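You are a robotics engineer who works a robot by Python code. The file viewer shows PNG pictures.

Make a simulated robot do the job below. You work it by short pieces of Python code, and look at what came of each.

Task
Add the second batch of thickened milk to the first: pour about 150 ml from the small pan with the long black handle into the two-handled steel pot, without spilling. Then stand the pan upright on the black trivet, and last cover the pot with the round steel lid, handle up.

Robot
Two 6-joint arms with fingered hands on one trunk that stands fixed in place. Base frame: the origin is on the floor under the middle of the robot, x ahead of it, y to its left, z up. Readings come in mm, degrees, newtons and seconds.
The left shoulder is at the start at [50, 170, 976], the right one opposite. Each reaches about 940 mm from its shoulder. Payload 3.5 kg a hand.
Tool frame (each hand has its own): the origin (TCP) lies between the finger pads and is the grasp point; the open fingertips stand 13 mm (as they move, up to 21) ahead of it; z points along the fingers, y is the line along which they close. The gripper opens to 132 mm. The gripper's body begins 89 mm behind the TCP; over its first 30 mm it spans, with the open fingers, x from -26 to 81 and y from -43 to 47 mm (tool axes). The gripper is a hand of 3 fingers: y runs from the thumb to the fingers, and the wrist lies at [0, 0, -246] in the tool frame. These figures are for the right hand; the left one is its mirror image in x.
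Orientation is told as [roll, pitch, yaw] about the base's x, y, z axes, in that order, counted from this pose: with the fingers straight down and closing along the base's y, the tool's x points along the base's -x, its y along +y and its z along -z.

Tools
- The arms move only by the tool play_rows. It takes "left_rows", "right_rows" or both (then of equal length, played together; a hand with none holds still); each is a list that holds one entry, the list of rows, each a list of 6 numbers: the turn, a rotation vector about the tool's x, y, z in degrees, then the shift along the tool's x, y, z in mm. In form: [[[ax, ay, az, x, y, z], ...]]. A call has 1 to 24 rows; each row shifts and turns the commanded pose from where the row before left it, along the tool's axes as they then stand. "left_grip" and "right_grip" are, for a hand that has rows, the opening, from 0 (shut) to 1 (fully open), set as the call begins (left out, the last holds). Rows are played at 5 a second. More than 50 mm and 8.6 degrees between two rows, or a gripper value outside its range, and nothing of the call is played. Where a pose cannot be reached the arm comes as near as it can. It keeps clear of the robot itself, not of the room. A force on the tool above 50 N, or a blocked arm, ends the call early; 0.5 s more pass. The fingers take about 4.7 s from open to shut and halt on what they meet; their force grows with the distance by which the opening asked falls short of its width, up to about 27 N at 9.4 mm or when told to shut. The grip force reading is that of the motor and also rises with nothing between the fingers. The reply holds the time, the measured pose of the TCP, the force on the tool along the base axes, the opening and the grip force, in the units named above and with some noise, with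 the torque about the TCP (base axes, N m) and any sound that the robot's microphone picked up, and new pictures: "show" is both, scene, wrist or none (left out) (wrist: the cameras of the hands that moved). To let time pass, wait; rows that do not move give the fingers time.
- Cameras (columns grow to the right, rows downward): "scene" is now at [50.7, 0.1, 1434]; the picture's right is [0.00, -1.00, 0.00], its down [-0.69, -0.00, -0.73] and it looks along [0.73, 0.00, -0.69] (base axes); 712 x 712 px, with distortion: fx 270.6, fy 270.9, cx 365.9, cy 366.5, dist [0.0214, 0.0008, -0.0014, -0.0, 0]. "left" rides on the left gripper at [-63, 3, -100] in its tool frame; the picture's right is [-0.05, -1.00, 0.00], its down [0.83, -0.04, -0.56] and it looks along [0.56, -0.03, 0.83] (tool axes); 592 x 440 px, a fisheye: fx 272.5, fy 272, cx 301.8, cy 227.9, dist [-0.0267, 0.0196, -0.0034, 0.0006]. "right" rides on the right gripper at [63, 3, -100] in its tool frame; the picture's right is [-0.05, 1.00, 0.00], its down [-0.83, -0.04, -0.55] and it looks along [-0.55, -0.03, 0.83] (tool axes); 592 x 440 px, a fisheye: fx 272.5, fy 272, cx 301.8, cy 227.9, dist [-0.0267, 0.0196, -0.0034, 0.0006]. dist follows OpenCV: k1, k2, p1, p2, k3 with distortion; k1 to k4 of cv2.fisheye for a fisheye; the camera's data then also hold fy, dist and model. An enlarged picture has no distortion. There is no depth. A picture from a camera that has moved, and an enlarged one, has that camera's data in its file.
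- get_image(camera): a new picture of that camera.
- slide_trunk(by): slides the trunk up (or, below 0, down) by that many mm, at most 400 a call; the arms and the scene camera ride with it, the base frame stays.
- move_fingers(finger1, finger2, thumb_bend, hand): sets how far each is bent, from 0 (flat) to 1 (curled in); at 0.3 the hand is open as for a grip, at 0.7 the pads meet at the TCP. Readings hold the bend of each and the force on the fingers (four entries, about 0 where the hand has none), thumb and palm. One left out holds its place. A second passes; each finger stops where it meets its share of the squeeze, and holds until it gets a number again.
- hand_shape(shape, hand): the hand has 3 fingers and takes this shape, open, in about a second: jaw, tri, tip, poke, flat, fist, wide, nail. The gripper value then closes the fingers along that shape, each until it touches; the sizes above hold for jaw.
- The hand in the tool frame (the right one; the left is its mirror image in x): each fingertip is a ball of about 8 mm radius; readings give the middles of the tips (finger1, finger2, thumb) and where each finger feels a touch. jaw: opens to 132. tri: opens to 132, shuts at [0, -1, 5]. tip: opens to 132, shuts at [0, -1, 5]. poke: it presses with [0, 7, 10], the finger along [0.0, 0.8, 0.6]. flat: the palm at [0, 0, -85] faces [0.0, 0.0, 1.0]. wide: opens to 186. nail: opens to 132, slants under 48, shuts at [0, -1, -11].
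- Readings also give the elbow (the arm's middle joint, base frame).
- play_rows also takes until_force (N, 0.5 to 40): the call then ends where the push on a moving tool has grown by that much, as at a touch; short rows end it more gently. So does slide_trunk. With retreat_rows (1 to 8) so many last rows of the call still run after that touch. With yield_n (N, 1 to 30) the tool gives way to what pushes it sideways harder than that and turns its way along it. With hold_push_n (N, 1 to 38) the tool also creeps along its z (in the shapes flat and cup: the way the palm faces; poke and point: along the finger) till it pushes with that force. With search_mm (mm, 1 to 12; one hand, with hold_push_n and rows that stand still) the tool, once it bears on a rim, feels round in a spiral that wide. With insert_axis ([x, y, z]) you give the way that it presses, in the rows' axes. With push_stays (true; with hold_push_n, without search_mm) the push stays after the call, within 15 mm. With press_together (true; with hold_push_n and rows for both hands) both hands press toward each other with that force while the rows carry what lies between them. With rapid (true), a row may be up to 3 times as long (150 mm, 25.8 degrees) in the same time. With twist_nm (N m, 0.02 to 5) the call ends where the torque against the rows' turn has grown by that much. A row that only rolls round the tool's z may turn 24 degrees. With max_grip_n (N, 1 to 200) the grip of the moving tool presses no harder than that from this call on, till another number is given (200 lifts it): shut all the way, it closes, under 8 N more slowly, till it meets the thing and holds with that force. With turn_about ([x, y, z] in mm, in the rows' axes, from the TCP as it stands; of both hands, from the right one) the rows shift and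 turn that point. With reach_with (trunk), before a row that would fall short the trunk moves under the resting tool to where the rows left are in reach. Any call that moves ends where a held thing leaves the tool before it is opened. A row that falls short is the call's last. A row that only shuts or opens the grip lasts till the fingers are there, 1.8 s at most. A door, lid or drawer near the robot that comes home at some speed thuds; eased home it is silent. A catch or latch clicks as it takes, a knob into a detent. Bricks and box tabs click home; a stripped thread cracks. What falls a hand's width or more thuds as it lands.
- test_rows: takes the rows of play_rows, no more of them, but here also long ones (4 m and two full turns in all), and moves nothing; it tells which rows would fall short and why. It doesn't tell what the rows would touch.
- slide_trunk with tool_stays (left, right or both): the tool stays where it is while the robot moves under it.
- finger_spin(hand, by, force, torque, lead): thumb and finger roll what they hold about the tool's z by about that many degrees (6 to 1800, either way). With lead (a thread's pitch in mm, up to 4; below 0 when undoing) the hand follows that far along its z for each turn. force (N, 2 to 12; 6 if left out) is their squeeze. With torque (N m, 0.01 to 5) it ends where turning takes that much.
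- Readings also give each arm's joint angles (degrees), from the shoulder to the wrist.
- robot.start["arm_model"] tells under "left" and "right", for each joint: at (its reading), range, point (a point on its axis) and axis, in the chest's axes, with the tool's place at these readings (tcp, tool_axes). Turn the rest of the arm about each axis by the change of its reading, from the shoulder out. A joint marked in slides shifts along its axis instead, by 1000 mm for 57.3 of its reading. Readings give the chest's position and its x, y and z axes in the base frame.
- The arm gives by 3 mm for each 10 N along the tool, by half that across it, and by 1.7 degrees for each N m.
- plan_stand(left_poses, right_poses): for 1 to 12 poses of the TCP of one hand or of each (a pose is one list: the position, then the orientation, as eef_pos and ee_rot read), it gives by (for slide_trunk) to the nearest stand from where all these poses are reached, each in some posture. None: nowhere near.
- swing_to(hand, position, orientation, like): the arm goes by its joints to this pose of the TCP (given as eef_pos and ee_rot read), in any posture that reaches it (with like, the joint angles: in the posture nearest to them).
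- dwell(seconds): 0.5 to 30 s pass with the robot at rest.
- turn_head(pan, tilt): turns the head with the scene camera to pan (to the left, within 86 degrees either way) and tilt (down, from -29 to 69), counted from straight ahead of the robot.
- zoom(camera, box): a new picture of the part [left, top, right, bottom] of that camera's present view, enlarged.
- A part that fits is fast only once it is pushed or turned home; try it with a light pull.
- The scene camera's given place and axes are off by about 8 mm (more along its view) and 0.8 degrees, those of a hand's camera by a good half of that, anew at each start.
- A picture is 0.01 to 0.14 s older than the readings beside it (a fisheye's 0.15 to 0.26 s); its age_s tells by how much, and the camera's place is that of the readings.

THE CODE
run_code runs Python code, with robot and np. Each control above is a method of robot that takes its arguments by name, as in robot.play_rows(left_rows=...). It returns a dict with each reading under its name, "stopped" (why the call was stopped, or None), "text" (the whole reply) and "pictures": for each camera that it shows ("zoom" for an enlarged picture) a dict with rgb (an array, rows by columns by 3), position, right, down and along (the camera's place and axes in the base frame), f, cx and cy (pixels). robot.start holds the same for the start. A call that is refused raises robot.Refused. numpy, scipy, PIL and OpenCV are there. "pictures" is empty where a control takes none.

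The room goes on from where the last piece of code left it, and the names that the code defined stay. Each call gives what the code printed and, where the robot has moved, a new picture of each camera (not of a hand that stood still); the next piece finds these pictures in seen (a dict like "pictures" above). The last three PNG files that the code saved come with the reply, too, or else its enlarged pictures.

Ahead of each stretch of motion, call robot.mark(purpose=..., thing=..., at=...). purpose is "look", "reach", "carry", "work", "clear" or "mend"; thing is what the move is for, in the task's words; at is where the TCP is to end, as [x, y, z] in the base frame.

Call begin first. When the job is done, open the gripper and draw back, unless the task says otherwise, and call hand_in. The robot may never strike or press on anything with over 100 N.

Request:
begin()

```text
The code runs in /workdir/runs/start0.
time: 0.0
left_eef_pos: [322.2, 449.7, 892.6]
left_ee_rot: [-0.1, -0.1, 0.0]
left_contact_force: [-0.2, 0.8, -0.8]
left_wrist_torque: [0.0, -0.02, -0.02]
left_grip_width: 132.1
left_grip_force: 0.0
left_shape: jaw
left_bend: [0.3, 0.3, 0.3]
left_finger forces: [0.0, 0.0, 0.0, 0.0, 0.1, 0.0]
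left_fingertips: [[-11.8, 73.8, 5.1], [12.0, 74.2, 5.4], [0.7, -75.3, 3.7]]
left_joint angles: [45.8, 112.8, 0.0, 0.2, 0.0, -112.8, 44.2]
left_elbow: [259.3, 384.6, 1101.3]
right_eef_pos: [323.4, -450.7, 893.8]
right_ee_rot: [0.0, 0.0, 0.0]
right_contact_force: [0.6, -0.5, 0.2]
right_wrist_torque: [-0.01, -0.03, -0.01]
right_grip_width: 131.8
right_grip_force: 0.1
right_shape: jaw
right_bend: [0.3, 0.3, 0.3]
right_finger forces: [0.1, 0.0, 0.1, 0.0, 0.0, 0.0]
right_fingertips: [[11.9, 74.1, 5.1], [-12.4, 74.3, 5.3], [0.7, -76.1, 3.9]]
right_joint angles: [45.8, 112.9, 0.0, 0.2, 0.0, -112.9, -135.8]
right_elbow: [256.2, -386.4, 1102.5]
trunk travel left (down, up): [-461.0, 249.0]
chest position: [0.9, 0.6, 975.2]
chest axes: [[1.0, 0.0, -0.0004], [0.0, 1.0, 0.0], [0.0004, 0.0, 1.0]]
head pan, tilt: [0.1, 43.4]
at 0 s; pictures: scene, right, left
```

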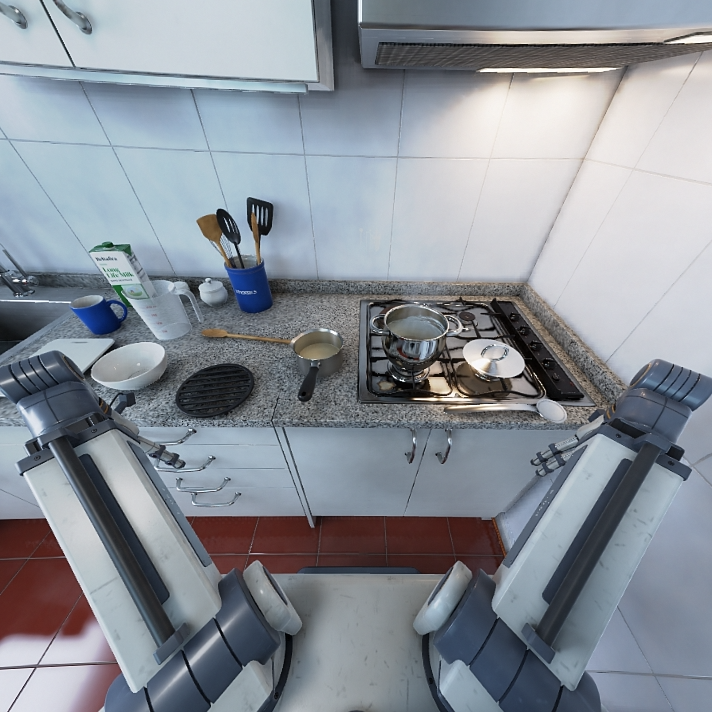

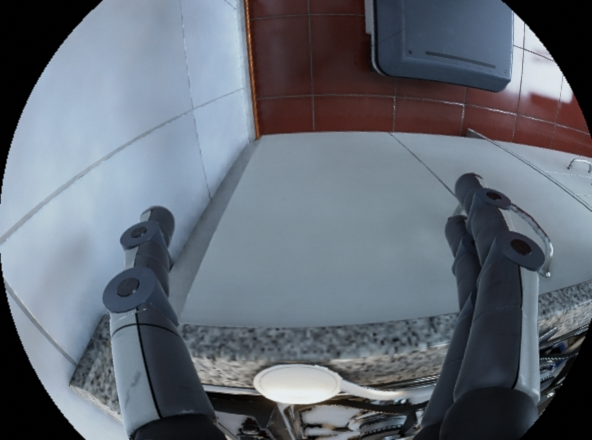

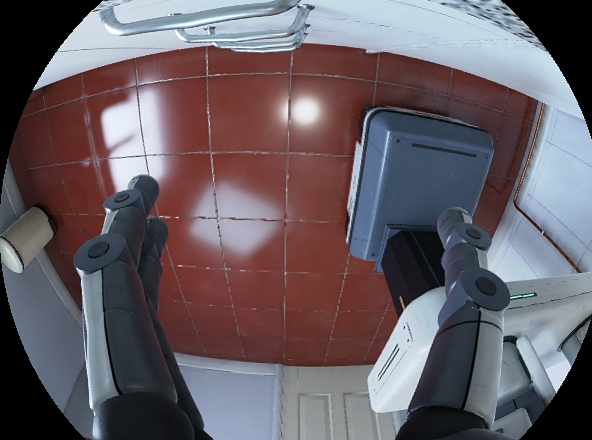

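```python
import numpy as np, json
from PIL import Image
print(robot.start.keys())
print(robot.start['arm_model'])
for k,v in robot.start['pictures'].items():
    print(k,{a:b for a,b in v.items() if a!='rgb'})
z1=robot.zoom(camera='scene',box=[260,300,380,420])
z2=robot.zoom(camera='scene',box=[355,280,475,400])
z3=robot.zoom(camera='scene',box=[440,305,560,425])
print({a:b for a,b in z1['pictures']['zoom'].items() if a!='rgb'}, z1['pictures']['zoom']['rgb'].shape)
```

```text
dict_keys(['stopped', 'text', 'time', 'left_eef_pos', 'left_ee_rot', 'left_contact_force', 'left_wrist_torque', 'left_grip_width', 'left_grip_force', 'left_shape', 'left_bend', 'left_finger forces', 'left_fingertips', 'left_joint angles', 'left_elbow', 'right_eef_pos', 'right_ee_rot', 'right_contact_force', 'right_wrist_torque', 'right_grip_width', 'right_grip_force', 'right_shape', 'right_bend', 'right_finger forces', 'right_fingertips', 'right_joint angles', 'right_elbow', 'trunk travel left (down, up)', 'chest position', 'chest axes', 'head pan, tilt', 'pictures', 'arm_model'])
{'left': {'at': [45.83, 112.77, 0.0, 0.23, -0.04, -112.77, 44.17], 'range': [[-107.0, 107.0], [38.0, 138.0], [0.0, 0.0], [0.0, 16.0], [-164.0, 164.0], [-115.0, 115.0], [-172.0, 172.0]], 'point': [[49.7, 170.0, -129.2], [49.6, 170.0, 0.8], [242.3, 368.4, 116.9], [257.7, 384.3, 126.2], [257.7, 384.3, 126.2], [322.0, 450.4, 165.0], [322.0, 450.4, 100.0]], 'axis': [[-0.0004, 0.0, 1.0], [0.7172, -0.6968, 0.0003], [0.0, 0.0, 0.0], [0.6424, 0.6614, 0.3872], [-0.6424, -0.6614, -0.3872], [0.7174, -0.6967, -0.0003], [0.0, -0.0004, 1.0]], 'slides': [False, False, False, True, False, False, False], 'tcp': [322.0, 450.5, -81.4], 'tool_axes': [[-1.0, -0.0001, 0.0], [-0.0001, 1.0, 0.0004], [0.0, 0.0004, -1.0]]}, 'right': {'at': [45.84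, 112.89, 0.0, 0.23, 0.0, -112.89, -135.84], 'range': [[-107.0, 107.0], [38.0, 138.0], [0.0, 0.0], [0.0, 16.0], [-164.0, 164.0], [-115.0, 115.0], [-172.0, 172.0]], 'point': [[49.7, -170.0, -129.2], [49.6, -170.0, 0.8], [242.1, -368.3, 117.5], [257.5, -384.1, 126.9], [257.5, -384.1, 126.9], [321.7, -450.2, 165.8], [321.7, -450.2, 100.8]], 'axis': [[0.0004, 0.0, -1.0], [-0.7173, -0.6967, -0.0003], [0.0, 0.0, 0.0], [0.6417, -0.6609, 0.3893], [0.6417, -0.6609, 0.3893], [-0.7174, -0.6967, -0.0003], [0.0004, 0.0, -1.0]], 'slides': [False, False, False, True, False, False, False], 'tcp': [321.8, -450.2, -80.5], 'tool_axes': [[-1.0, 0.0, -0.0004], [0.0, 1.0, 0.0], [0.0004, 0.0, -1.0]]}}
scene {'position': array([5.070e+01, 1.000e-01, 1.434e+03]), 'right': array([ 0.001, -1.   ,  0.   ]), 'down': array([-6.877e-01, -7.000e-04, -7.260e-01]), 'along': array([ 7.260e-01,  7.000e-04, -6.877e-01]), 'f': 270.6, 'cx': 365.9, 'cy': 366.5, 'fy': 270.9, 'dist': array([ 0.0214,  0.0008, -0.0014, -0.    ,  0.    ]), 'model': 'radial', 'age_s': 0.081}
right {'position': array([ 258.9, -447.2,  993.6]), 'right': array([ 0.051 ,  0.9987, -0.0017]), 'down': array([ 0.8309, -0.0415,  0.5548]), 'along': array([ 0.554 , -0.0297, -0.832 ]), 'f': 272.5, 'cx': 301.8, 'cy': 227.9, 'fy': 272.0, 'dist': array([-0.0267,  0.0196, -0.0034,  0.0006]), 'model': 'fisheye', 'age_s': 0.248}
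left {'position': array([386.4, 455.4, 991.4]), 'right': array([ 0.0512, -0.9986, -0.0011]), 'down': array([-0.8299, -0.0432,  0.5562]), 'along': array([-0.5555, -0.0276, -0.8311]), 'f': 272.5, 'cx': 301.8, 'cy': 227.9, 'fy': 272.0, 'dist': array([-0.0267,  0.0196, -0.0034,  0.0006]), 'model': 'fisheye', 'age_s': 0.215}
{'position': array([5.070e+01, 1.000e-01, 1.434e+03]), 'right': array([ 0.001, -1.   ,  0.   ]), 'down': array([-6.877e-01, -7.000e-04, -7.260e-01]), 'along': array([ 7.260e-01,  7.000e-04, -6.877e-01]), 'f': 1609.2, 'cx': 628.0, 'cy': 394.2, 'age_s': 0.081} (712, 712, 3)
at 0 s; pictures: 002_zoom.png, 003_zoom.png, 004_zoom.png
```

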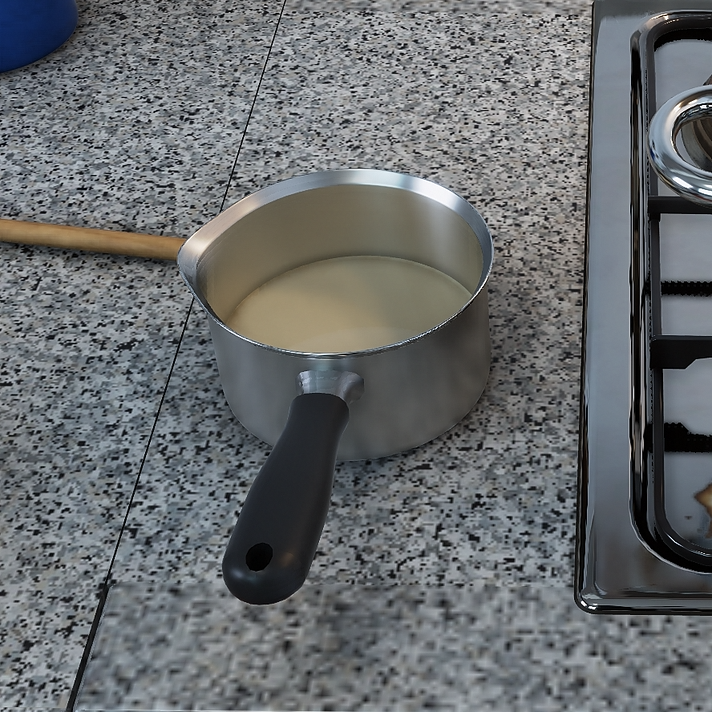

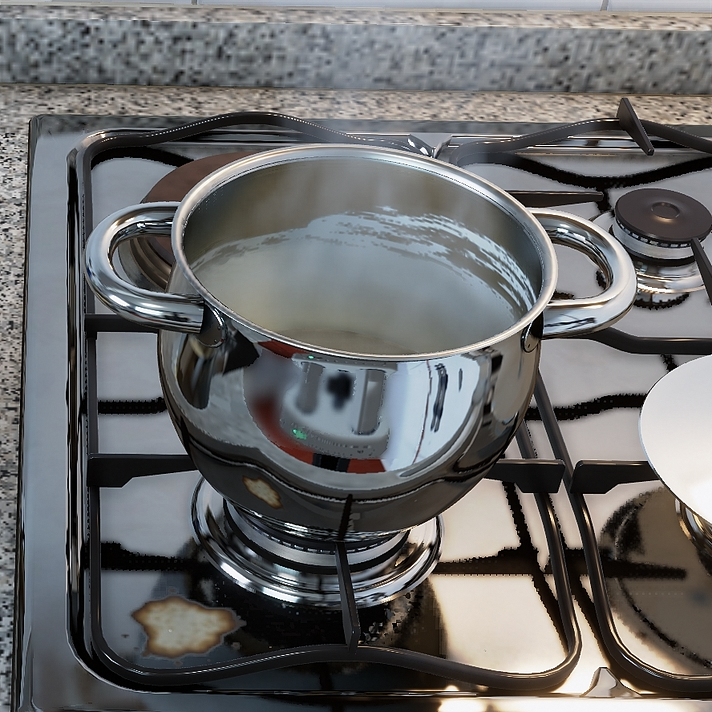

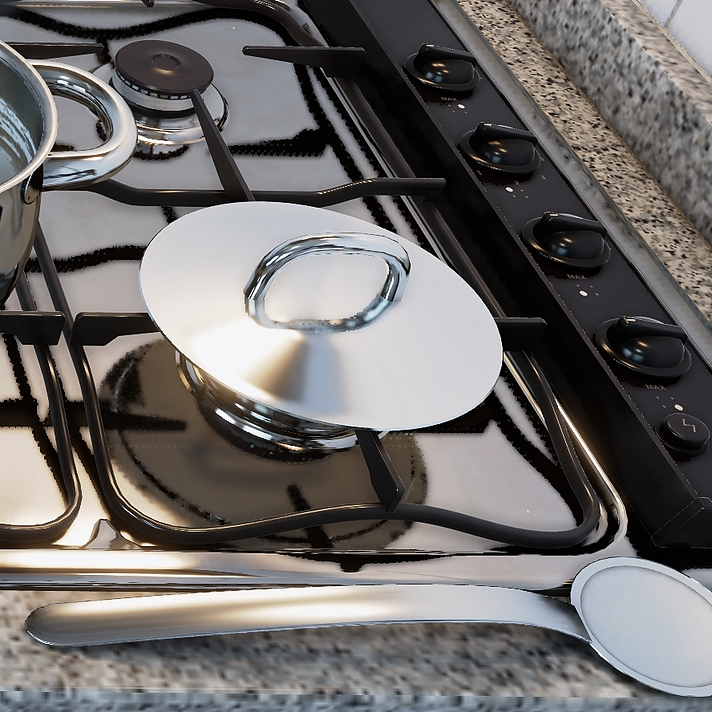

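```python
import cv2
from scipy.spatial.transform import Rotation as Rot
from scipy.optimize import least_squares
np.set_printoptions(precision=2,suppress=True,linewidth=160)
def ray(p,u,v):
    fx=p['f'];fy=p.get('fy',fx)
    K=np.array([[fx,0,p['cx']],[0,fy,p['cy']],[0,0,1.]])
    pt=np.array([[[u,v]]],float)
    m=p.get('model')
    if m=='fisheye': x,y=cv2.fisheye.undistortPoints(pt,K,np.array(p['dist'],float))[0,0]
    elif m=='radial': x,y=cv2.undistortPoints(pt,K,np.array(p['dist'],float))[0,0]
    else: x,y=(u-p['cx'])/fx,(v-p['cy'])/fy
    d=np.array(p['along'])+x*np.array(p['right'])+y*np.array(p['down'])
    return np.array(p['position'],float),d/np.linalg.norm(d)
def onz(p,u,v,z):
    o,d=ray(p,u,v);return o+d*(z-o[2])/d[2]
def proj(p,P):
    P=np.atleast_2d(P).astype(float)-p['position']
    C=np.stack([P@p['right'],P@p['down'],P@p['along']],1)
    fx=p['f'];fy=p.get('fy',fx)
    K=np.array([[fx,0,p['cx']],[0,fy,p['cy']],[0,0,1.]])
    m=p.get('model')
    if m=='fisheye':
        r=np.hypot(C[:,0],C[:,1]);th=np.arctan2(r,C[:,2]);k=p['dist']
        td=th*(1+k[0]*th**2+k[1]*th**4+k[2]*th**6+k[3]*th**8)
        return np.stack([p['cx']+fx*td*C[:,0]/r,p['cy']+fy*td*C[:,1]/r],1)
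    if m=='radial': return cv2.projectPoints(C,np.zeros(3),np.zeros(3),K,np.array(p['dist'],float))[0][:,0]
    return np.stack([p['cx']+fx*C[:,0]/C[:,2],p['cy']+fy*C[:,1]/C[:,2]],1)
def tri(*rs):
    A=np.zeros((3,3));b=np.zeros(3)
    for o,d in rs:
        M=np.eye(3)-np.outer(d,d);A+=M;b+=M@o
    P=np.linalg.solve(A,b)
    return P,[float(np.linalg.norm(np.cross(P-o,d))) for o,d in rs]
def Z(cam,box): return robot.zoom(camera=cam,box=box)['pictures']['zoom']
Zpan=z1['pictures']['zoom'];Zpot=z2['pictures']['zoom'];Zlid=z3['pictures']['zoom']
S0=robot.start['pictures']['scene'];R0p=robot.start['pictures']['right'];L0p=robot.start['pictures']['left']
Ztriv=Z('scene',[160,335,280,455])
Zcorner=Z('scene',[510,350,630,470])
Zr=Z('right',[60,240,420,440])
```

```text
at 0 s; pictures: 005_zoom.png, 006_zoom.png, 007_zoom.png
```

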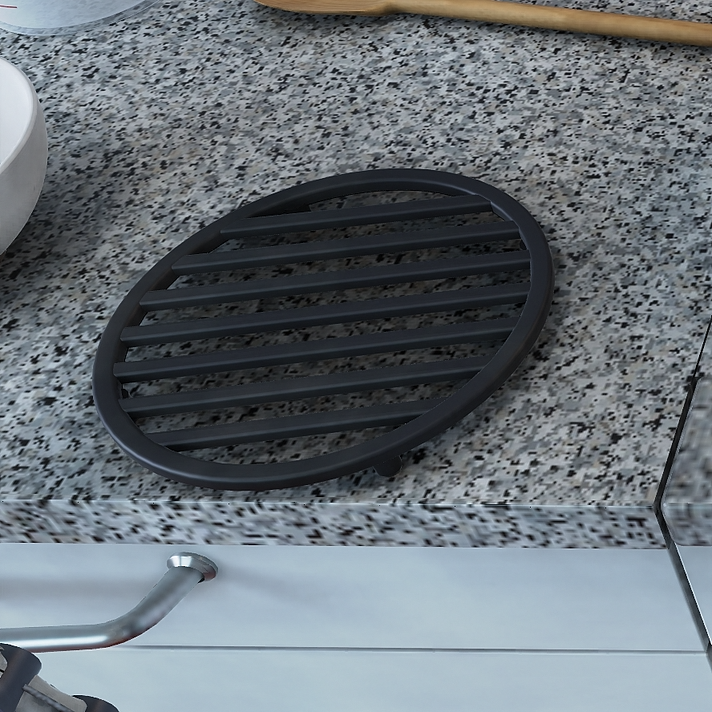

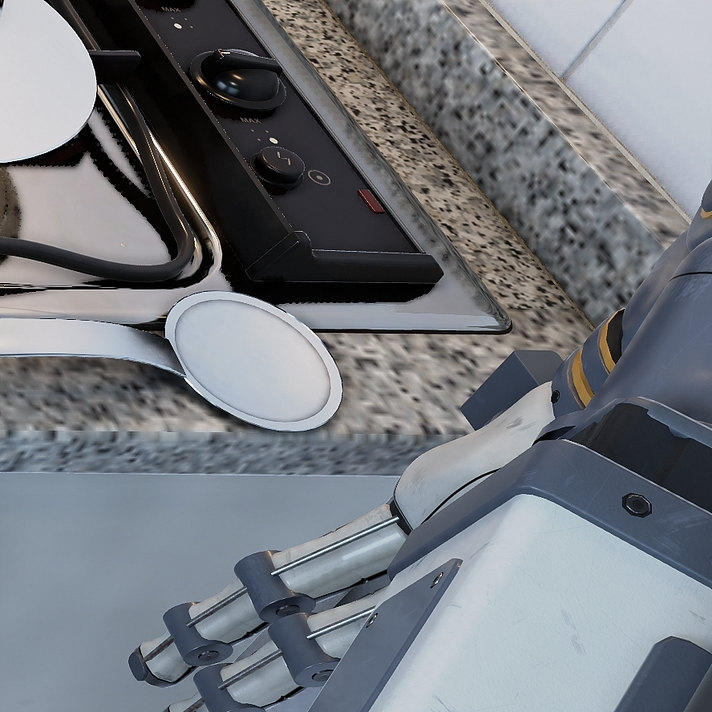

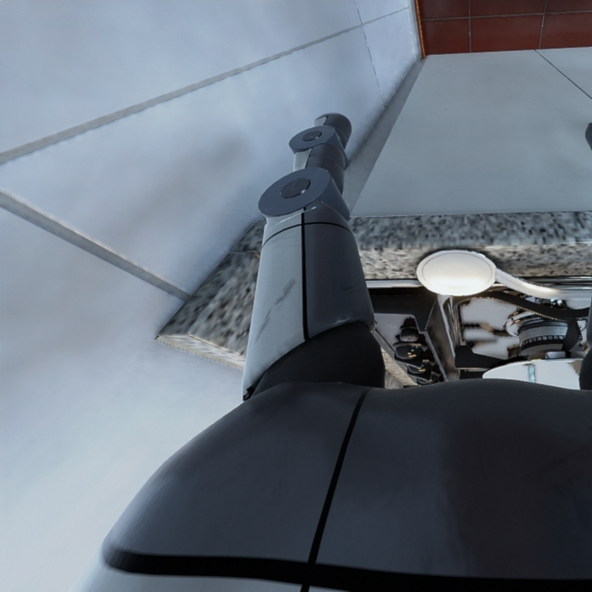

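```python
print(tri(ray(Zcorner,254,362),ray(Zr,456,272)))
print(tri(ray(Zcorner,254,362),ray(R0p,298,384)))
Zr2=Z('right',[230,300,430,440])
# counter edge: intersect planes
def planeof(p,a,b):
    o,d1=ray(p,*a);o,d2=ray(p,*b);n=np.cross(d1,d2);n/=np.linalg.norm(n);return n,n@o
for nm,(a,b,c,d) in {'bottom':((0,473),(380,475),(360,217),(580,211)),'top':((0,431),(440,434),(365,250),(580,247))}.items():
    n1,c1=planeof(Zcorner,a,b);n2,c2=planeof(Zr,c,d)
    print(nm,np.linalg.solve([n1,n2,[0,1,0]],[c1,c2,-430]))
def fitc(p,pts,z):
    P=np.array([onz(p,u,v,z) for u,v in pts])[:,:2]
    r=least_squares(lambda x:np.linalg.norm(P-x[:2],axis=1)-x[2],[*P.mean(0),50]);return r.x,np.abs(r.fun).max()
panrim=[(300,176),(360,169),(420,178),(470,205),(493,250),(480,292),(440,327),(390,348),(330,357),(270,349),(230,330)]
potrim=[(172,240),(190,190),(240,158),(330,143),(420,156),(500,190),(545,232),(558,275),(535,320),(480,348),(400,361),(300,346),(220,310),(185,275)]
lidrim=[(139,272),(160,228),(210,206),(260,201),(340,211),(420,247),(480,300),(503,357),(485,400),(440,424),(380,431),(300,418),(220,382),(160,328)]
trivrim=[(93,390),(120,300),(200,228),(300,183),(400,168),(490,185),(540,228),(553,275),(530,340),(470,400),(380,450),(250,480),(150,465)]
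for z in [950,970,990]: print('pan',z,fitc(Zpan,panrim,z))
for z in [1020,1050,1080]: print('pot',z,fitc(Zpot,potrim,z))
for z in [930,950,970]: print('lid',z,fitc(Zlid,lidrim,z))
for z in [900,920]: print('triv',z,fitc(Ztriv,trivrim,z))
```

```text
(array([ 462.39, -457.12,  900.87]), [6.7257505374526625, 6.725750537452635])
(array([ 462.2 , -456.78,  900.84]), [6.437903265310579, 6.437903265310539])
bottom [ 414.85 -430.    883.38]
top [ 414.42 -430.    912.16]
pan 950 (array([657.75, 136.95,  71.51]), np.float64(1.22538270683566))
pan 970 (array([632.67, 131.29,  68.55]), np.float64(1.174747059777502))
pan 990 (array([607.58, 125.64,  65.6 ]), np.float64(1.1241114072938245))
pot 1020 (array([ 665.9 , -134.17,   86.22]), np.float64(2.0989065770806263))
pot 1050 (array([ 621.32, -124.44,   79.97]), np.float64(1.946811894238877))
pot 1080 (array([ 576.74, -114.71,   73.72]), np.float64(1.7947172142916799))
lid 930 (array([ 622.94, -354.88,   81.17]), np.float64(1.7801858864863505))
lid 950 (array([ 600.23, -340.8 ,   77.95]), np.float64(1.70954358782609))
lid 970 (array([ 577.52, -326.71,   74.73]), np.float64(1.6389012918318144))
triv 900 (array([534.44, 396.4 ,  94.45]), np.float64(2.3827668017199244))
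triv 920 (array([516.32, 381.56,  90.91]), np.float64(2.2935245976289735))
at 0 s; pictures: 008_zoom.png
```

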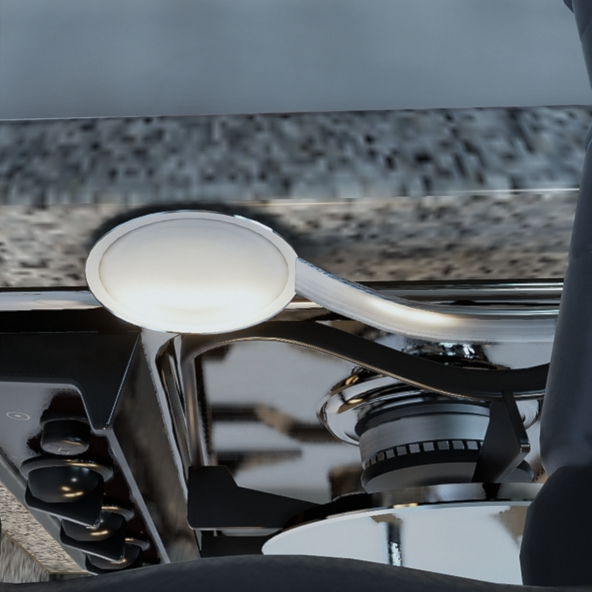

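```python
Zlf=Z('scene',[90,385,200,495])
Zrf=Z('scene',[515,395,625,505])
Zl=Z('left',[40,140,340,440])
def Rtool(rpy): return Rot.from_euler('xyz',rpy,degrees=True).as_matrix()@np.diag([-1.,1,-1])
def rpy_of(R): return Rot.from_matrix(R@np.diag([-1.,1,-1])).as_euler('xyz',degrees=True)
st=robot.start
for h,Zp in (('left',Zlf),('right',Zrf)):
    R=Rtool(st[h+'_ee_rot']);T=np.array(st[h+'_eef_pos'])+np.array(st[h+'_fingertips'])@R.T
    print(h,T,proj(Zp,T))
    if h=='left': print(proj(Zl,T),proj(L0p,T))
    else: print(proj(R0p,T))
```

```text
left [[334.01 523.49 887.39]
 [310.21 523.89 887.05]
 [321.51 374.39 889.03]] [[184.06 493.36]
 [134.65 564.03]
 [617.67 527.73]]
[[338.04  82.1 ]
 [349.84 119.79]
 [615.53 116.65]] [[152.29 191.29]
 [161.94 232.22]
 [453.93 228.71]]
right [[ 311.5 -376.6  888.7]
 [ 335.8 -376.4  888.5]
 [ 322.7 -526.8  889.9]] [[225.01 495.26]
 [188.36 424.13]
 [675.22 460.47]]
[[455.33 191.51]
 [445.1  232.96]
 [152.81 225.52]]
at 0 s; pictures: 009_zoom.png, 010_zoom.png, 011_zoom.png
```

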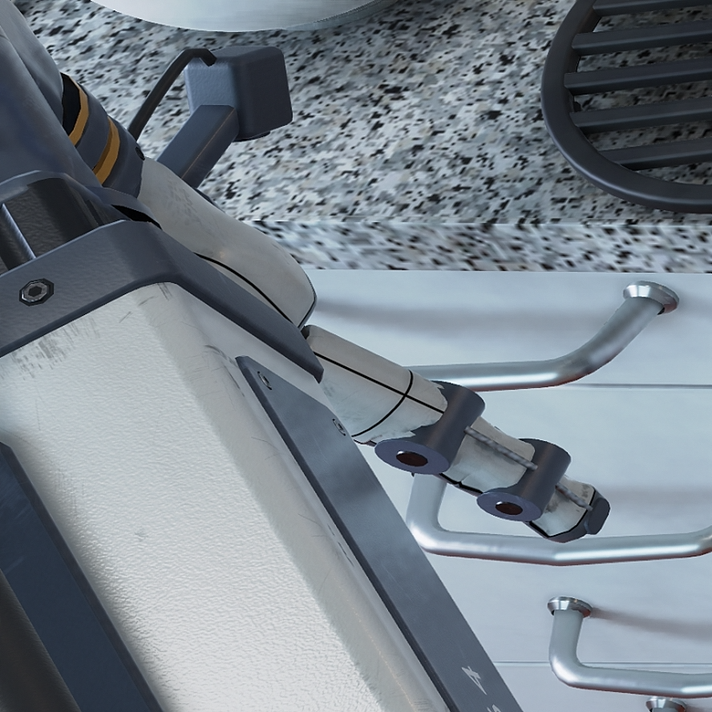

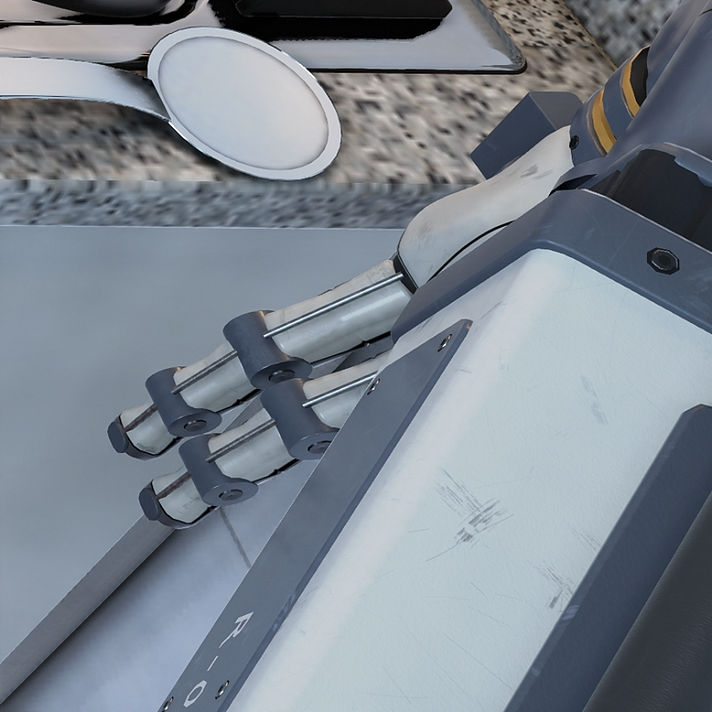

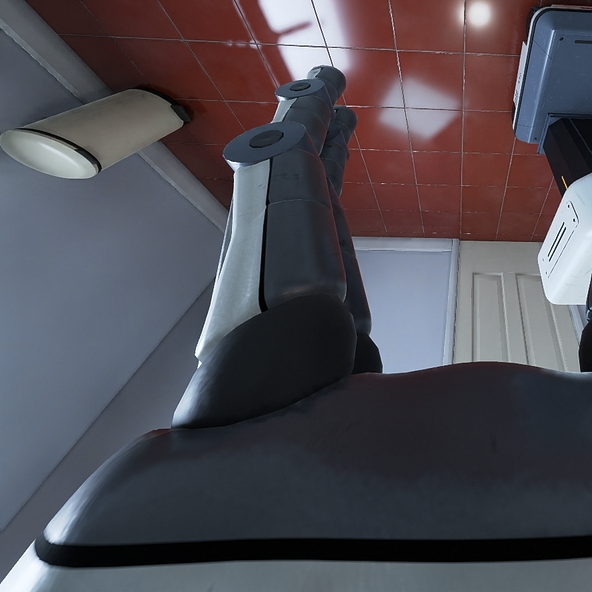

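```python
Zw1=Z('scene',[0,40,330,370])
Zw2=Z('scene',[370,40,700,370])
Zf=Z('scene',[190,390,510,710])
```

```text
at 0 s; pictures: 012_zoom.png, 013_zoom.png, 014_zoom.png
```

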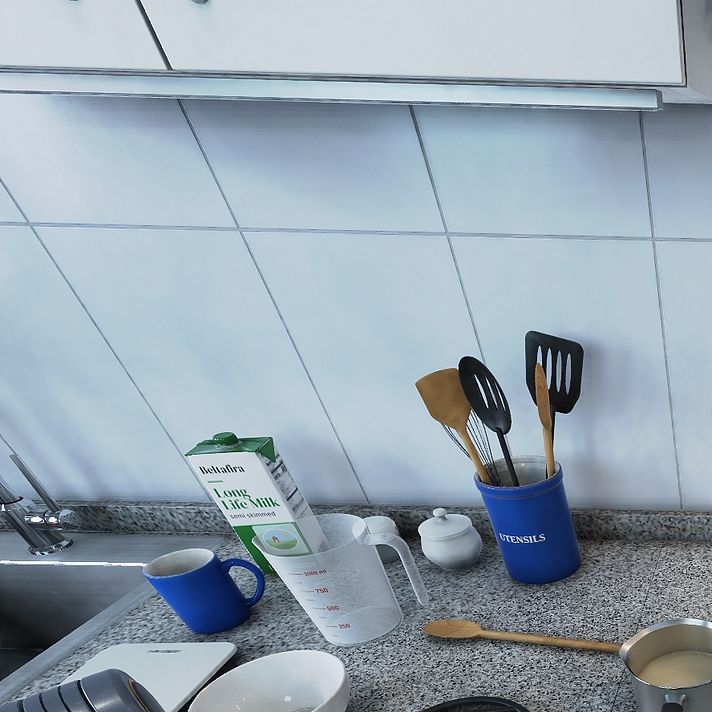

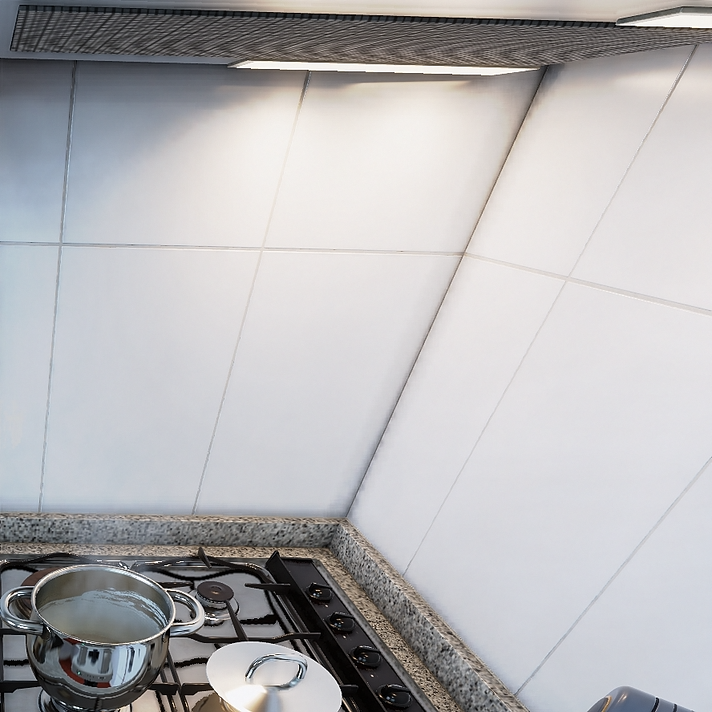

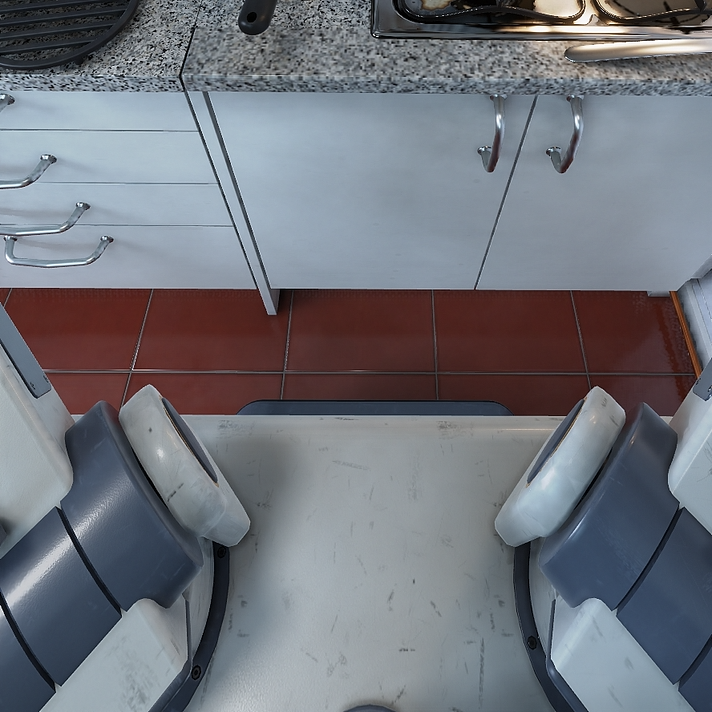

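```python
Zfr=Z('right',[235,0,495,260])
Zfl=Z('left',[270,20,530,280])
Zpan2=Z('scene',[285,320,350,385])
```

```text
at 0 s; pictures: 015_zoom.png, 016_zoom.png, 017_zoom.png
```

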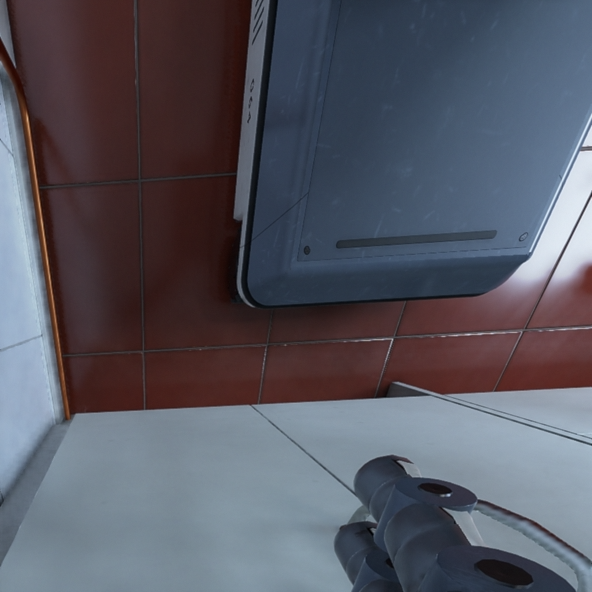

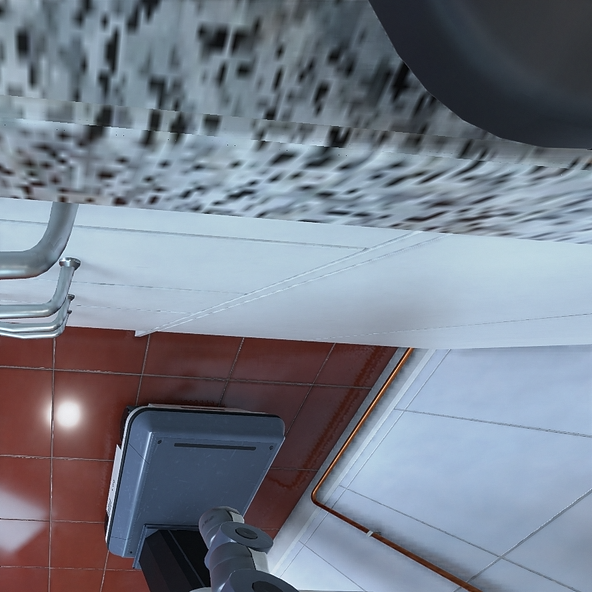

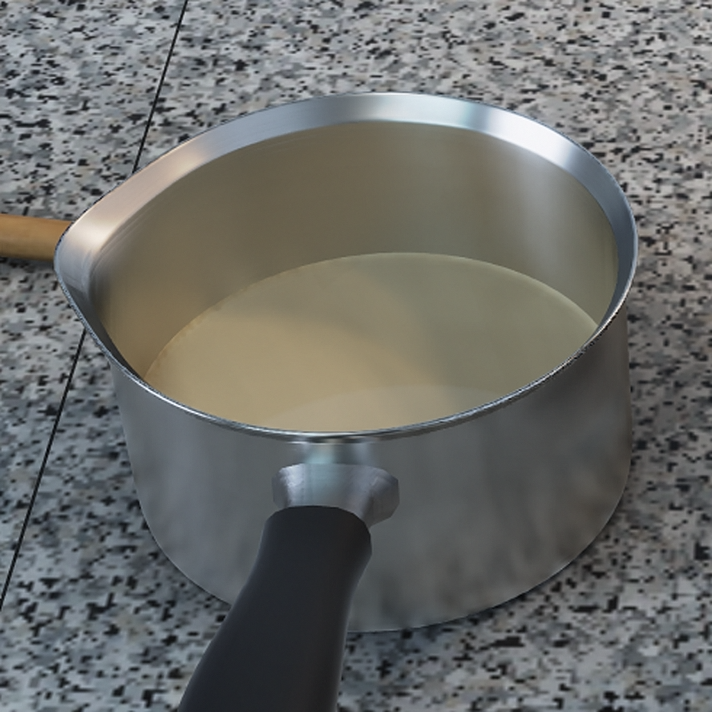

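```python
def corr(p,e):
    q=dict(p);M=np.stack([p['right'],p['down'],p['along']],1)
    U,_,Vt=np.linalg.svd(M);M=U@Vt
    q['position']=np.array(p['position'])+M@e[3:]
    M2=M@Rot.from_rotvec(np.radians(e[:3])).as_matrix()
    q['right'],q['down'],q['along']=M2.T;return q
vl=[(Zw1,(32,228),(188,462)),(Zw1,(180,101),(368,502)),(Zw1,(412,107),(482,355)),(Zw1,(641,113),(681,508)),(Zw2,(75,63),(40,510)),(Zw2,(308,73),(192,514)),(Zw2,(546,68),(346,518)),(Zw2,(696,46),(404,574)),(Zw2,(711,458),(515,695))]
yl=[(Zw1,(28,224),(654,239)),(Zw2,(61,244),(464,254)),(Zf,(131,371),(588,374))]
xl=[(Zw2,(466,255),(711,313))]
fl=[((588,374),(143,351),(313,385)),((437,373),(267,344),(228,379)),((284,372),(393,337),(141,375)),((131,371),(524,330),(53,369))]
tipsobs=[(Zlf,[322.2,374.7,889],(578,512)),(Zrf,[311,-376.4,888.8],(173,499)),(Zrf,[335,-376.4,888.8],(141,430))]
def res0(x):
    es,er,el,yaw=x[:6],x[6:12],x[12:18],np.radians(x[18])
    r=[*(es[:3]/0.6),*(es[3:]/[6,6,9]),*(er[:3]/0.35),*(er[3:]/3.5),*(el[:3]/0.35),*(el[3:]/3.5)]
    for L,d in((vl,[0,0,1]),(yl,[-np.sin(yaw),np.cos(yaw),0]),(xl,[np.cos(yaw),np.sin(yaw),0])):
        for p,a,b in L: r.append(planeof(corr(p,es),a,b)[0]@d/0.003)
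    for a,b,c in fl:
        A=onz(corr(Zf,es),*a,0);B=onz(corr(Zfr,er),*b,0);C=onz(corr(Zfl,el),*c,0)
        r+=[*((A-B)[:2]/3),*((A-C)[:2]/4)]
    r.append(tri(ray(corr(Zf,es),475,289),ray(corr(Zfr,er),251,405))[1][0]/1.5)
    r.append(tri(ray(corr(Zcorner,es),254,362),ray(corr(Zr2,er),192,273))[1][0]/0.8)
    for p,P,uv in tipsobs: r+=[*((proj(corr(p,es),P)[0]-uv)/6)]
    return np.array(r)
sol=least_squares(res0,np.zeros(19)+0.01);x=sol.x
print(x[:6],x[6:12],x[12:18],x[18]);print(sol.fun)
print(np.sqrt(np.diag(np.linalg.inv(sol.jac.T@sol.jac))))
ES,ER,EL=x[:6],x[6:12],x[12:18]
print('ladle',tri(ray(corr(Zcorner,ES),254,362),ray(corr(Zr2,ER),192,273)))
for nm,(a,b,c,d) in {'bottom':((0,473),(380,475),(0,120),(570,106)),'top':((0,431),(440,434),(0,205),(570,189))}.items():
    n1,c1=planeof(corr(Zcorner,ES),a,b);n2,c2=planeof(corr(Zr2,ER),c,d)
    print(nm,np.linalg.solve([n1,n2,[0,1,0]],[c1,c2,-430]))
for nm,(a,b,c,d) in {'bottom':((0,543),(660,548),(0,198),(590,243)),'top':((0,500),(650,506),(0,118),(590,170))}.items():
    n1,c1=planeof(corr(Ztriv,ES),a,b);n2,c2=planeof(corr(Zfl,EL),c,d)
    print(nm,np.linalg.solve([n1,n2,[0,1,0]],[c1,c2,400]))
```

```text
[ 0.51  0.88 -0.74 -0.89  5.36 -5.04] [-0.19 -0.33 -0.12 -0.9   0.11  1.49] [-0.1   0.17  0.24  1.76  0.64  0.07] -0.12408457254268485
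[ 0.84  1.46 -1.23 -0.15  0.89 -0.56 -0.54 -0.94 -0.34 -0.26  0.03  0.42 -0.28  0.49  0.69  0.5   0.18  0.02 -2.97  1.16  2.38  1.45 -0.28  0.48 -0.88 -0.41
  0.03 -0.29 -0.06  0.08 -0.31  0.08 -0.17  0.    0.32  0.17 -0.48 -0.56 -0.52  0.17  0.68  0.42 -0.29 -0.04 -0.4  -0.01 -0.09  0.11  0.13  0.3   0.08  0.19
  0.17 -0.11  0.1 ]
[0.09 0.12 0.11 1.84 1.52 1.72 0.21 0.18 0.2  2.71 2.73 2.78 0.22 0.19 0.23 3.07 3.14 3.16 0.23]
ladle (array([ 455.52, -462.  ,  910.2 ]), [0.10658663014018283, 0.1065866301404161])
bottom [ 422.99 -430.    877.63]
top [ 424.86 -430.    903.78]
bottom [429.21 400.   865.68]
top [432.54 400.   890.52]
at 0 s; pictures: none, as the robot has not moved
```

```python
P2=corr(Zpan2,ES);P1=corr(Zpan,ES)
rim2=[(300,101),(390,92),(470,100),(550,127),(610,177),(638,245),(622,305),(570,368),(500,409),(420,434),(330,443),(250,436),(180,413)]
inner=[(200,163),(270,134),(370,120),(450,126),(530,151),(585,193),(615,250)]
liq=[(146,376),(180,330),(230,292),(300,265),(400,252),(480,261),(550,288),(597,325)]
bot=[(360,631),(420,626),(500,603),(560,570),(610,515),(150,530),(185,572),(230,603)]
for z in [960,965,970,975,980]: print('rim',z,fitc(P2,rim2,z))
for z in [955,960,965,970]: print('inner',z,fitc(P2,inner,z))
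for z in [915,920,925,930,935,940]: print('liq',z,fitc(P2,liq,z))
for z in [900,903,906]: print('bot',z,fitc(P2,bot,z))
for z in [950,960,970,980,990,1000]:
    print(z,'root',onz(P1,320,396,z),'hole',onz(P1,260,557,z),'end',onz(P1,255,603,z),'w',np.linalg.norm(onz(P1,238,515,z)-onz(P1,326,520,z)),np.linalg.norm(onz(P1,289,412,z)-onz(P1,348,416,z)))
```

```text
rim 960 (array([644.93, 126.3 ,  72.03]), np.float64(0.8232304660709673))
rim 965 (array([638.58, 124.97,  71.27]), np.float64(0.814538821368842))
rim 970 (array([632.23, 123.65,  70.51]), np.float64(0.805847179902031))
rim 975 (array([625.87, 122.33,  69.74]), np.float64(0.7971555409810236))
rim 980 (array([619.52, 121.  ,  68.98]), np.float64(0.7884638964652311))
inner 955 (array([644.98, 126.92,  66.17]), np.float64(0.42668441861515305))
inner 960 (array([638.7 , 125.61,  65.48]), np.float64(0.42222656419983196))
inner 965 (array([632.41, 124.29,  64.79]), np.float64(0.41776870947279576))
inner 970 (array([626.12, 122.98,  64.09]), np.float64(0.4133108541796702))
liq 915 (array([640.  , 124.55,  64.12]), np.float64(0.5958281574911979))
liq 920 (array([634.25, 123.35,  63.51]), np.float64(0.5900833083109731))
liq 925 (array([628.5 , 122.16,  62.89]), np.float64(0.5843384592412164))
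liq 930 (array([622.74, 120.97,  62.27]), np.float64(0.5785936109496959))
liq 935 (array([616.99, 119.78,  61.65]), np.float64(0.5728487599021221))
liq 940 (array([611.24, 118.59,  61.03]), np.float64(0.5671039110794069))
bot 900 (array([633.55, 123.  ,  64.4 ]), np.float64(0.40965755352298316))
bot 903 (array([630.23, 122.31,  64.04]), np.float64(0.4073542769258722))
bot 906 (array([626.91, 121.63,  63.68]), np.float64(0.40505100070772215))
950 root [559.23 125.66 950.  ] hole [465.65 136.38 950.  ] end [442.24 134.42 950.  ] w 35.95751414602982 25.84064668204365
960 root [548.57 123.09 960.  ] hole [456.91 133.58 960.  ] end [433.99 131.66 960.  ] w 35.213938795270195 25.306280823424434
970 root [537.9  120.51 970.  ] hole [448.18 130.78 970.  ] end [425.74 128.9  970.  ] w 34.470363444510525 24.771914964805173
980 root [527.23 117.93 980.  ] hole [439.45 127.98 980.  ] end [417.49 126.14 980.  ] w 33.72678809375088 24.237549106185963
990 root [516.56 115.35 990.  ] hole [430.72 125.18 990.  ] end [409.24 123.39 990.  ] w 32.98321274299123 23.703183247566702
1000 root [ 505.89  112.77 1000.  ] hole [ 421.98  122.38 1000.  ] end [ 400.99  120.63 1000.  ] w 32.239637392231586 23.168817388947478
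at 0 s; pictures: none, as the robot has not moved
```

```python
g=robot.get_image(camera='right');print(g.keys());print(g['text'])
AM=robot.start['arm_model']['right']
def fk(q,chest=np.array([0,0,975.])):
    R=np.eye(3);t=np.zeros(3)
    for i in range(7):
        a=np.array(AM['axis'][i],float);d=q[i]-AM['at'][i]
        if np.linalg.norm(a)<.5: continue
        a/=np.linalg.norm(a)
        if AM['slides'][i]: Ri=np.eye(3);ti=a*d*1000/57.3
        else:
            Ri=Rot.from_rotvec(a*np.radians(d)).as_matrix();P=np.array(AM['point'][i]);ti=P-Ri@P
        t=R@ti+t;R=R@Ri
    return R@np.array(AM['tool_axes']).T,R@np.array(AM['tcp'])+t+chest
def ik(R,p,q0,cz=975.):
    idx=[0,1,3,4,5,6]
    def f(x):
        q=np.zeros(7);q[idx]=x;R1,p1=fk(q,np.array([0.5,0,cz]))
        return np.r_[(p1-p)/5,np.degrees(Rot.from_matrix(R1.T@R).as_rotvec())]
    s=least_squares(f,np.array(q0,float)[idx]);q=np.zeros(7);q[idx]=s.x;return q
def Rz(a): return Rot.from_euler('z',a,degrees=True).as_matrix()
def Ry(a): return Rot.from_euler('y',a,degrees=True).as_matrix()
def Rx(a): return Rot.from_euler('x',a,degrees=True).as_matrix()
Rfwd=np.array([[0,0,1],[0,-1,0],[1,0,0.]]).T  # x up, y right, z ahead
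def Rg(yaw,pitch,roll=0): return Rz(yaw)@Rx(-roll)@Ry(pitch)@Rfwd
q0=robot.start['right_joint angles']
print(fk(q0))
for pitch in (28,32,36):
    print(pitch,ik(Rg(-1.5,pitch),np.array([530,125,960.]),[-45,110,0,1,-50,-60,0]))
print(robot.plan_stand(right_poses=[[530,125,960,*rpy_of(Rg(-1.5,32))]])['text'])
# finger joints in the tool frame
Rl=Rtool(st['left_ee_rot']);pl=np.array(st['left_eef_pos'])
for uv,xx in [((98,250),-23),((121,197),-22),((486,286),-12),((474,234),-11)]:
    o,d=ray(corr(L0p,EL),*uv);o=Rl.T@(o-pl);d=Rl.T@d;print(o+d*(xx-o[0])/d[0])
print('spout',onz(P2,55,258,970))
PP=corr(Zpot,ES);PL=corr(Zlid,ES);PT=corr(Ztriv,ES)
for z in [1040,1050,1060]: print('pot',z,fitc(PP,potrim,z))
for z in [940,950]: print('lid',z,fitc(PL,lidrim,z))
for z in [912,918]: print('triv',z,fitc(PT,trivrim,z))
```

```text
dict_keys(['stopped', 'text', 'taken', 'pictures'])
taken
(array([[-1.,  0.,  0.],
       [ 0.,  1.,  0.],
       [-0.,  0., -1.]]), array([ 321.64, -449.64,  894.36]))
28 [-48.88 104.03   0.    -0.49 -48.94 -64.4  145.96]
32 [-47.95 105.82   0.     0.04 -44.29 -67.31 142.4 ]
36 [-46.93 107.41   0.     0.62 -39.97 -70.36 139.28]
by: -100.0
[-23.    57.65 -53.13]
[-22.    70.32 -20.63]
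[-12.   -57.55 -50.84]
[-11.   -71.13 -19.86]
spout [629.32 198.68 970.  ]
pot 1040 (array([ 643.46, -138.75,   84.44]), np.float64(1.1126145112791619))
pot 1050 (array([ 628.21, -135.2 ,   82.3 ]), np.float64(1.0843451372390973))
pot 1060 (array([ 612.96, -131.65,   80.15]), np.float64(1.0560757633060973))
lid 940 (array([ 621.48, -366.78,   82.42]), np.float64(1.4908880635222062))
lid 950 (array([ 609.77, -359.33,   80.75]), np.float64(1.4606822133589787))
triv 912 (array([518.4 , 373.93,  91.31]), np.float64(1.2722692525447172))
triv 918 (array([512.94, 369.64,  90.26]), np.float64(1.2576335782480044))
at 0 s; pictures: scene
```

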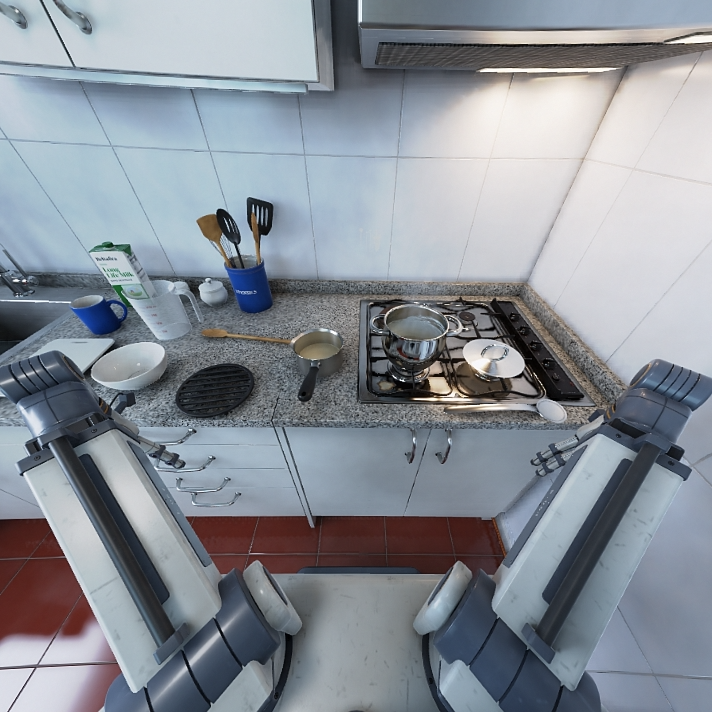

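```python
# pan frame: origin bottom centre, x ahead (away from handle), y to the spout, z up
G_R=Ry(32)@Rfwd; G_p=np.array([-102,0,60.]); LIP=np.array([0,76,70.])
def panR(yaw,tilt): return Rz(yaw)@Rx(-tilt)
def tool_of(Rp,pp): return Rp@G_R, pp+Rp@G_p
POT=np.array([628,-135,1050.])
def pourpose(yaw,tilt,s=-15,clr=12):
    Rp=panR(yaw,tilt);d=Rz(yaw)@[0,1,0]
    low=(Rp@(np.array([0,64.5,0])-LIP))[2]
    lip=POT+s*d+[0,0,clr-low]
    return Rp,lip-Rp@LIP
for cz in (975,935):
  for yaw in (45,60):
    q=[-48,106,0,0,-44,-67,142]
    seq=[('grasp',panR(0,0),[632,123,900]),('lift',panR(0,0),[632,123,980]),('m1',panR(15,0),[640,70,1060]),('m2',panR(30,0),[660,-20,1085]),('m3',panR(45,0),[680,-110,1080])]
    seq+=[('t%d'%t,*pourpose(yaw,t)) for t in (0,20,40,60,70)]
    seq+=[('m4',panR(yaw,0),[620,0,1085]),('m5',panR(yaw,0),[580,150,1070]),('m6',panR(yaw,0),[540,300,1020]),('triv',panR(yaw,0),[517,373,915])]
    print(cz,yaw)
    for n,Rp,pp in seq:
        R,p=tool_of(Rp,np.array(pp,float));q=ik(R,p,q,cz);print(' ',n,q,p-246*R[:,2])
```

```text
975 45
  grasp [-47.23 106.03   0.    -0.27 -42.95 -65.99 140.57] [ 321.38  123.   1090.36]
  lift [-47.23 116.     0.     1.38 -40.49 -73.44 133.5 ] [ 321.38  123.   1170.36]
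  m1 [-28.85 129.71   0.     0.57 -12.26 -72.87 101.11] [ 339.96  -10.39 1250.36]
  m2 [  0.91 131.32   0.     1.94  26.38 -78.68  66.84] [ 391.   -175.31 1275.36]
  m3 [ 21.29 123.79   0.     6.29  50.93 -90.66  40.46] [ 460.36 -329.64 1270.36]
  t0 [ 30.53 119.42   0.     8.2   55.43 -94.36  32.25] [ 472.71 -418.99 1252.36]
  t20 [ 29.06 122.76   0.     6.35  50.14 -85.83  18.67] [ 440.36 -386.64 1262.94]
  t40 [ 27.11 124.43   0.     3.65  46.54 -75.38   4.38] [ 405.43 -351.71 1249.28]
  t60 [ 24.77 123.8    0.     0.37  45.63 -63.01 -11.94] [ 372.13 -318.41 1213.04]
  t70 [ 23.54 122.32   0.    -1.36  46.94 -56.17 -21.74] [ 357.37 -303.65 1187.72]
  m4 [  8.1  130.27   0.     2.5   42.75 -87.38  52.37] [ 400.36 -219.64 1275.36]
  m5 [-17.9  131.13   0.     0.73  23.33 -77.3   69.42] [ 360.36  -69.64 1260.36]
  m6 [-42.81 122.51   0.     0.95   2.07 -64.56  87.96] [ 320.36   80.36 1210.36]
  triv [-52.6  107.68   0.     0.4   -8.38 -50.23  99.44] [ 297.36  153.36 1105.36]
975 60
  grasp [-47.23 106.03   0.    -0.27 -42.95 -65.99 140.57] [ 321.38  123.   1090.36]
  lift [-47.23 116.     0.     1.38 -40.49 -73.44 133.5 ] [ 321.38  123.   1170.36]
  m1 [-28.85 129.71   0.     0.57 -12.26 -72.87 101.11] [ 339.96  -10.39 1250.36]
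  m2 [  0.91 131.32   0.     1.94  26.38 -78.68  66.84] [ 391.   -175.31 1275.36]
  m3 [ 21.29 123.79   0.     6.29  50.93 -90.66  40.46] [ 460.36 -329.64 1270.36]
  t0 [  29.16  115.72    0.     12.45   60.34 -102.65   22.62] [ 551.5  -449.5  1252.36]
  t20 [ 29.09 118.52   0.    10.39  57.87 -93.84   7.68] [ 511.88 -426.63 1262.94]
  t40 [ 28.99 119.73   0.     7.53  57.86 -83.85  -8.26] [ 469.1  -401.93 1249.28]
  t60 [ 28.89 118.78   0.     4.16  61.19 -73.21 -26.7 ] [ 428.32 -378.39 1213.04]
  t70 [ 28.83 117.28   0.     2.42  64.61 -68.   -37.58] [ 410.24 -367.95 1187.72]
  m4 [ 13.46 125.1    0.     5.79  54.85 -96.17  37.94] [ 464.69 -269.   1275.36]
  m5 [ -7.72 126.98   0.     3.05  42.37 -84.52  50.61] [ 424.69 -119.   1260.36]
  m6 [-30.97 121.02   0.     2.02  26.2  -68.77  63.52] [ 384.69   31.   1210.36]
  triv [-41.31 107.36   0.     0.83  20.03 -52.52  67.35] [ 361.69  104.   1105.36]
935 45
  grasp [-47.23 111.18   0.     0.47 -41.54 -69.8  136.83] [ 321.38  123.   1090.36]
  lift [-47.23 120.45   0.     2.47 -39.73 -76.84 130.53] [ 321.38  123.   1170.36]
  m1 [-28.85 133.57   0.     2.09 -12.04 -76.65 100.27] [ 339.96  -10.39 1250.36]
  m2 [  0.91 134.9    0.     3.51  26.11 -81.89  68.44] [ 391.   -175.31 1275.36]
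  m3 [ 21.29 127.24   0.     7.62  51.02 -92.83  43.14] [ 460.36 -329.64 1270.36]
  t0 [ 30.53 122.84   0.     9.39  55.69 -96.29  35.08] [ 472.71 -418.99 1252.36]
  t20 [ 29.06 126.24   0.     7.65  50.   -88.07  21.34] [ 440.36 -386.64 1262.94]
  t40 [ 27.11 128.16   0.     5.01  45.9  -77.96   7.15] [ 405.43 -351.71 1249.28]
  t60 [ 24.77 128.03   0.     1.72  44.2  -66.01  -8.63] [ 372.13 -318.41 1213.04]
  t70 [ 23.54 126.95   0.    -0.05  44.85 -59.39 -17.81] [ 357.37 -303.65 1187.72]
  m4 [  8.1  133.83   0.     4.03  42.69 -90.    54.79] [ 400.36 -219.64 1275.36]
  m5 [-17.9  134.88   0.     2.3   23.04 -80.75  70.92] [ 360.36  -69.64 1260.36]
  m6 [-42.8  126.72   0.     2.26   2.   -68.77  88.12] [ 320.36   80.36 1210.36]
  triv [-52.6  112.64   0.     1.19  -7.85 -55.14  98.56] [ 297.36  153.36 1105.36]
935 60
  grasp [-47.23 111.18   0.     0.47 -41.54 -69.8  136.83] [ 321.38  123.   1090.36]
  lift [-47.23 120.45   0.     2.47 -39.73 -76.84 130.53] [ 321.38  123.   1170.36]
  m1 [-28.85 133.57   0.     2.09 -12.04 -76.65 100.27] [ 339.96  -10.39 1250.36]
  m2 [  0.91 134.9    0.     3.51  26.11 -81.89  68.44] [ 391.   -175.31 1275.36]
  m3 [ 21.29 127.24   0.     7.62  51.02 -92.83  43.14] [ 460.36 -329.64 1270.36]
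  t0 [  29.16  118.87    0.     13.5    60.99 -104.19   25.44] [ 551.5  -449.5  1252.36]
  t20 [ 29.09 121.76   0.    11.54  58.1  -95.55  10.44] [ 511.88 -426.63 1262.94]
  t40 [ 28.99 123.21   0.     8.73  57.59 -85.71  -5.3 ] [ 469.1  -401.93 1249.28]
  t60 [ 28.88 122.7    0.     5.33  60.22 -75.13 -23.15] [ 428.32 -378.39 1213.04]
  t70 [ 28.83 121.51   0.     3.55  63.15 -69.86 -33.51] [ 410.24 -367.95 1187.72]
  m4 [ 13.46 128.54   0.     7.17  55.2  -98.14  40.78] [ 464.69 -269.   1275.36]
  m5 [ -7.72 130.65   0.     4.49  42.19 -87.24  53.09] [ 424.69 -119.   1260.36]
  m6 [-30.97 125.14   0.     3.28  25.57 -72.47  65.42] [ 384.69   31.   1210.36]
  triv [-41.31 112.25   0.     1.61  18.88 -57.13  69.34] [ 361.69  104.   1105.36]
at 0 s; pictures: none, as the robot has not moved
```

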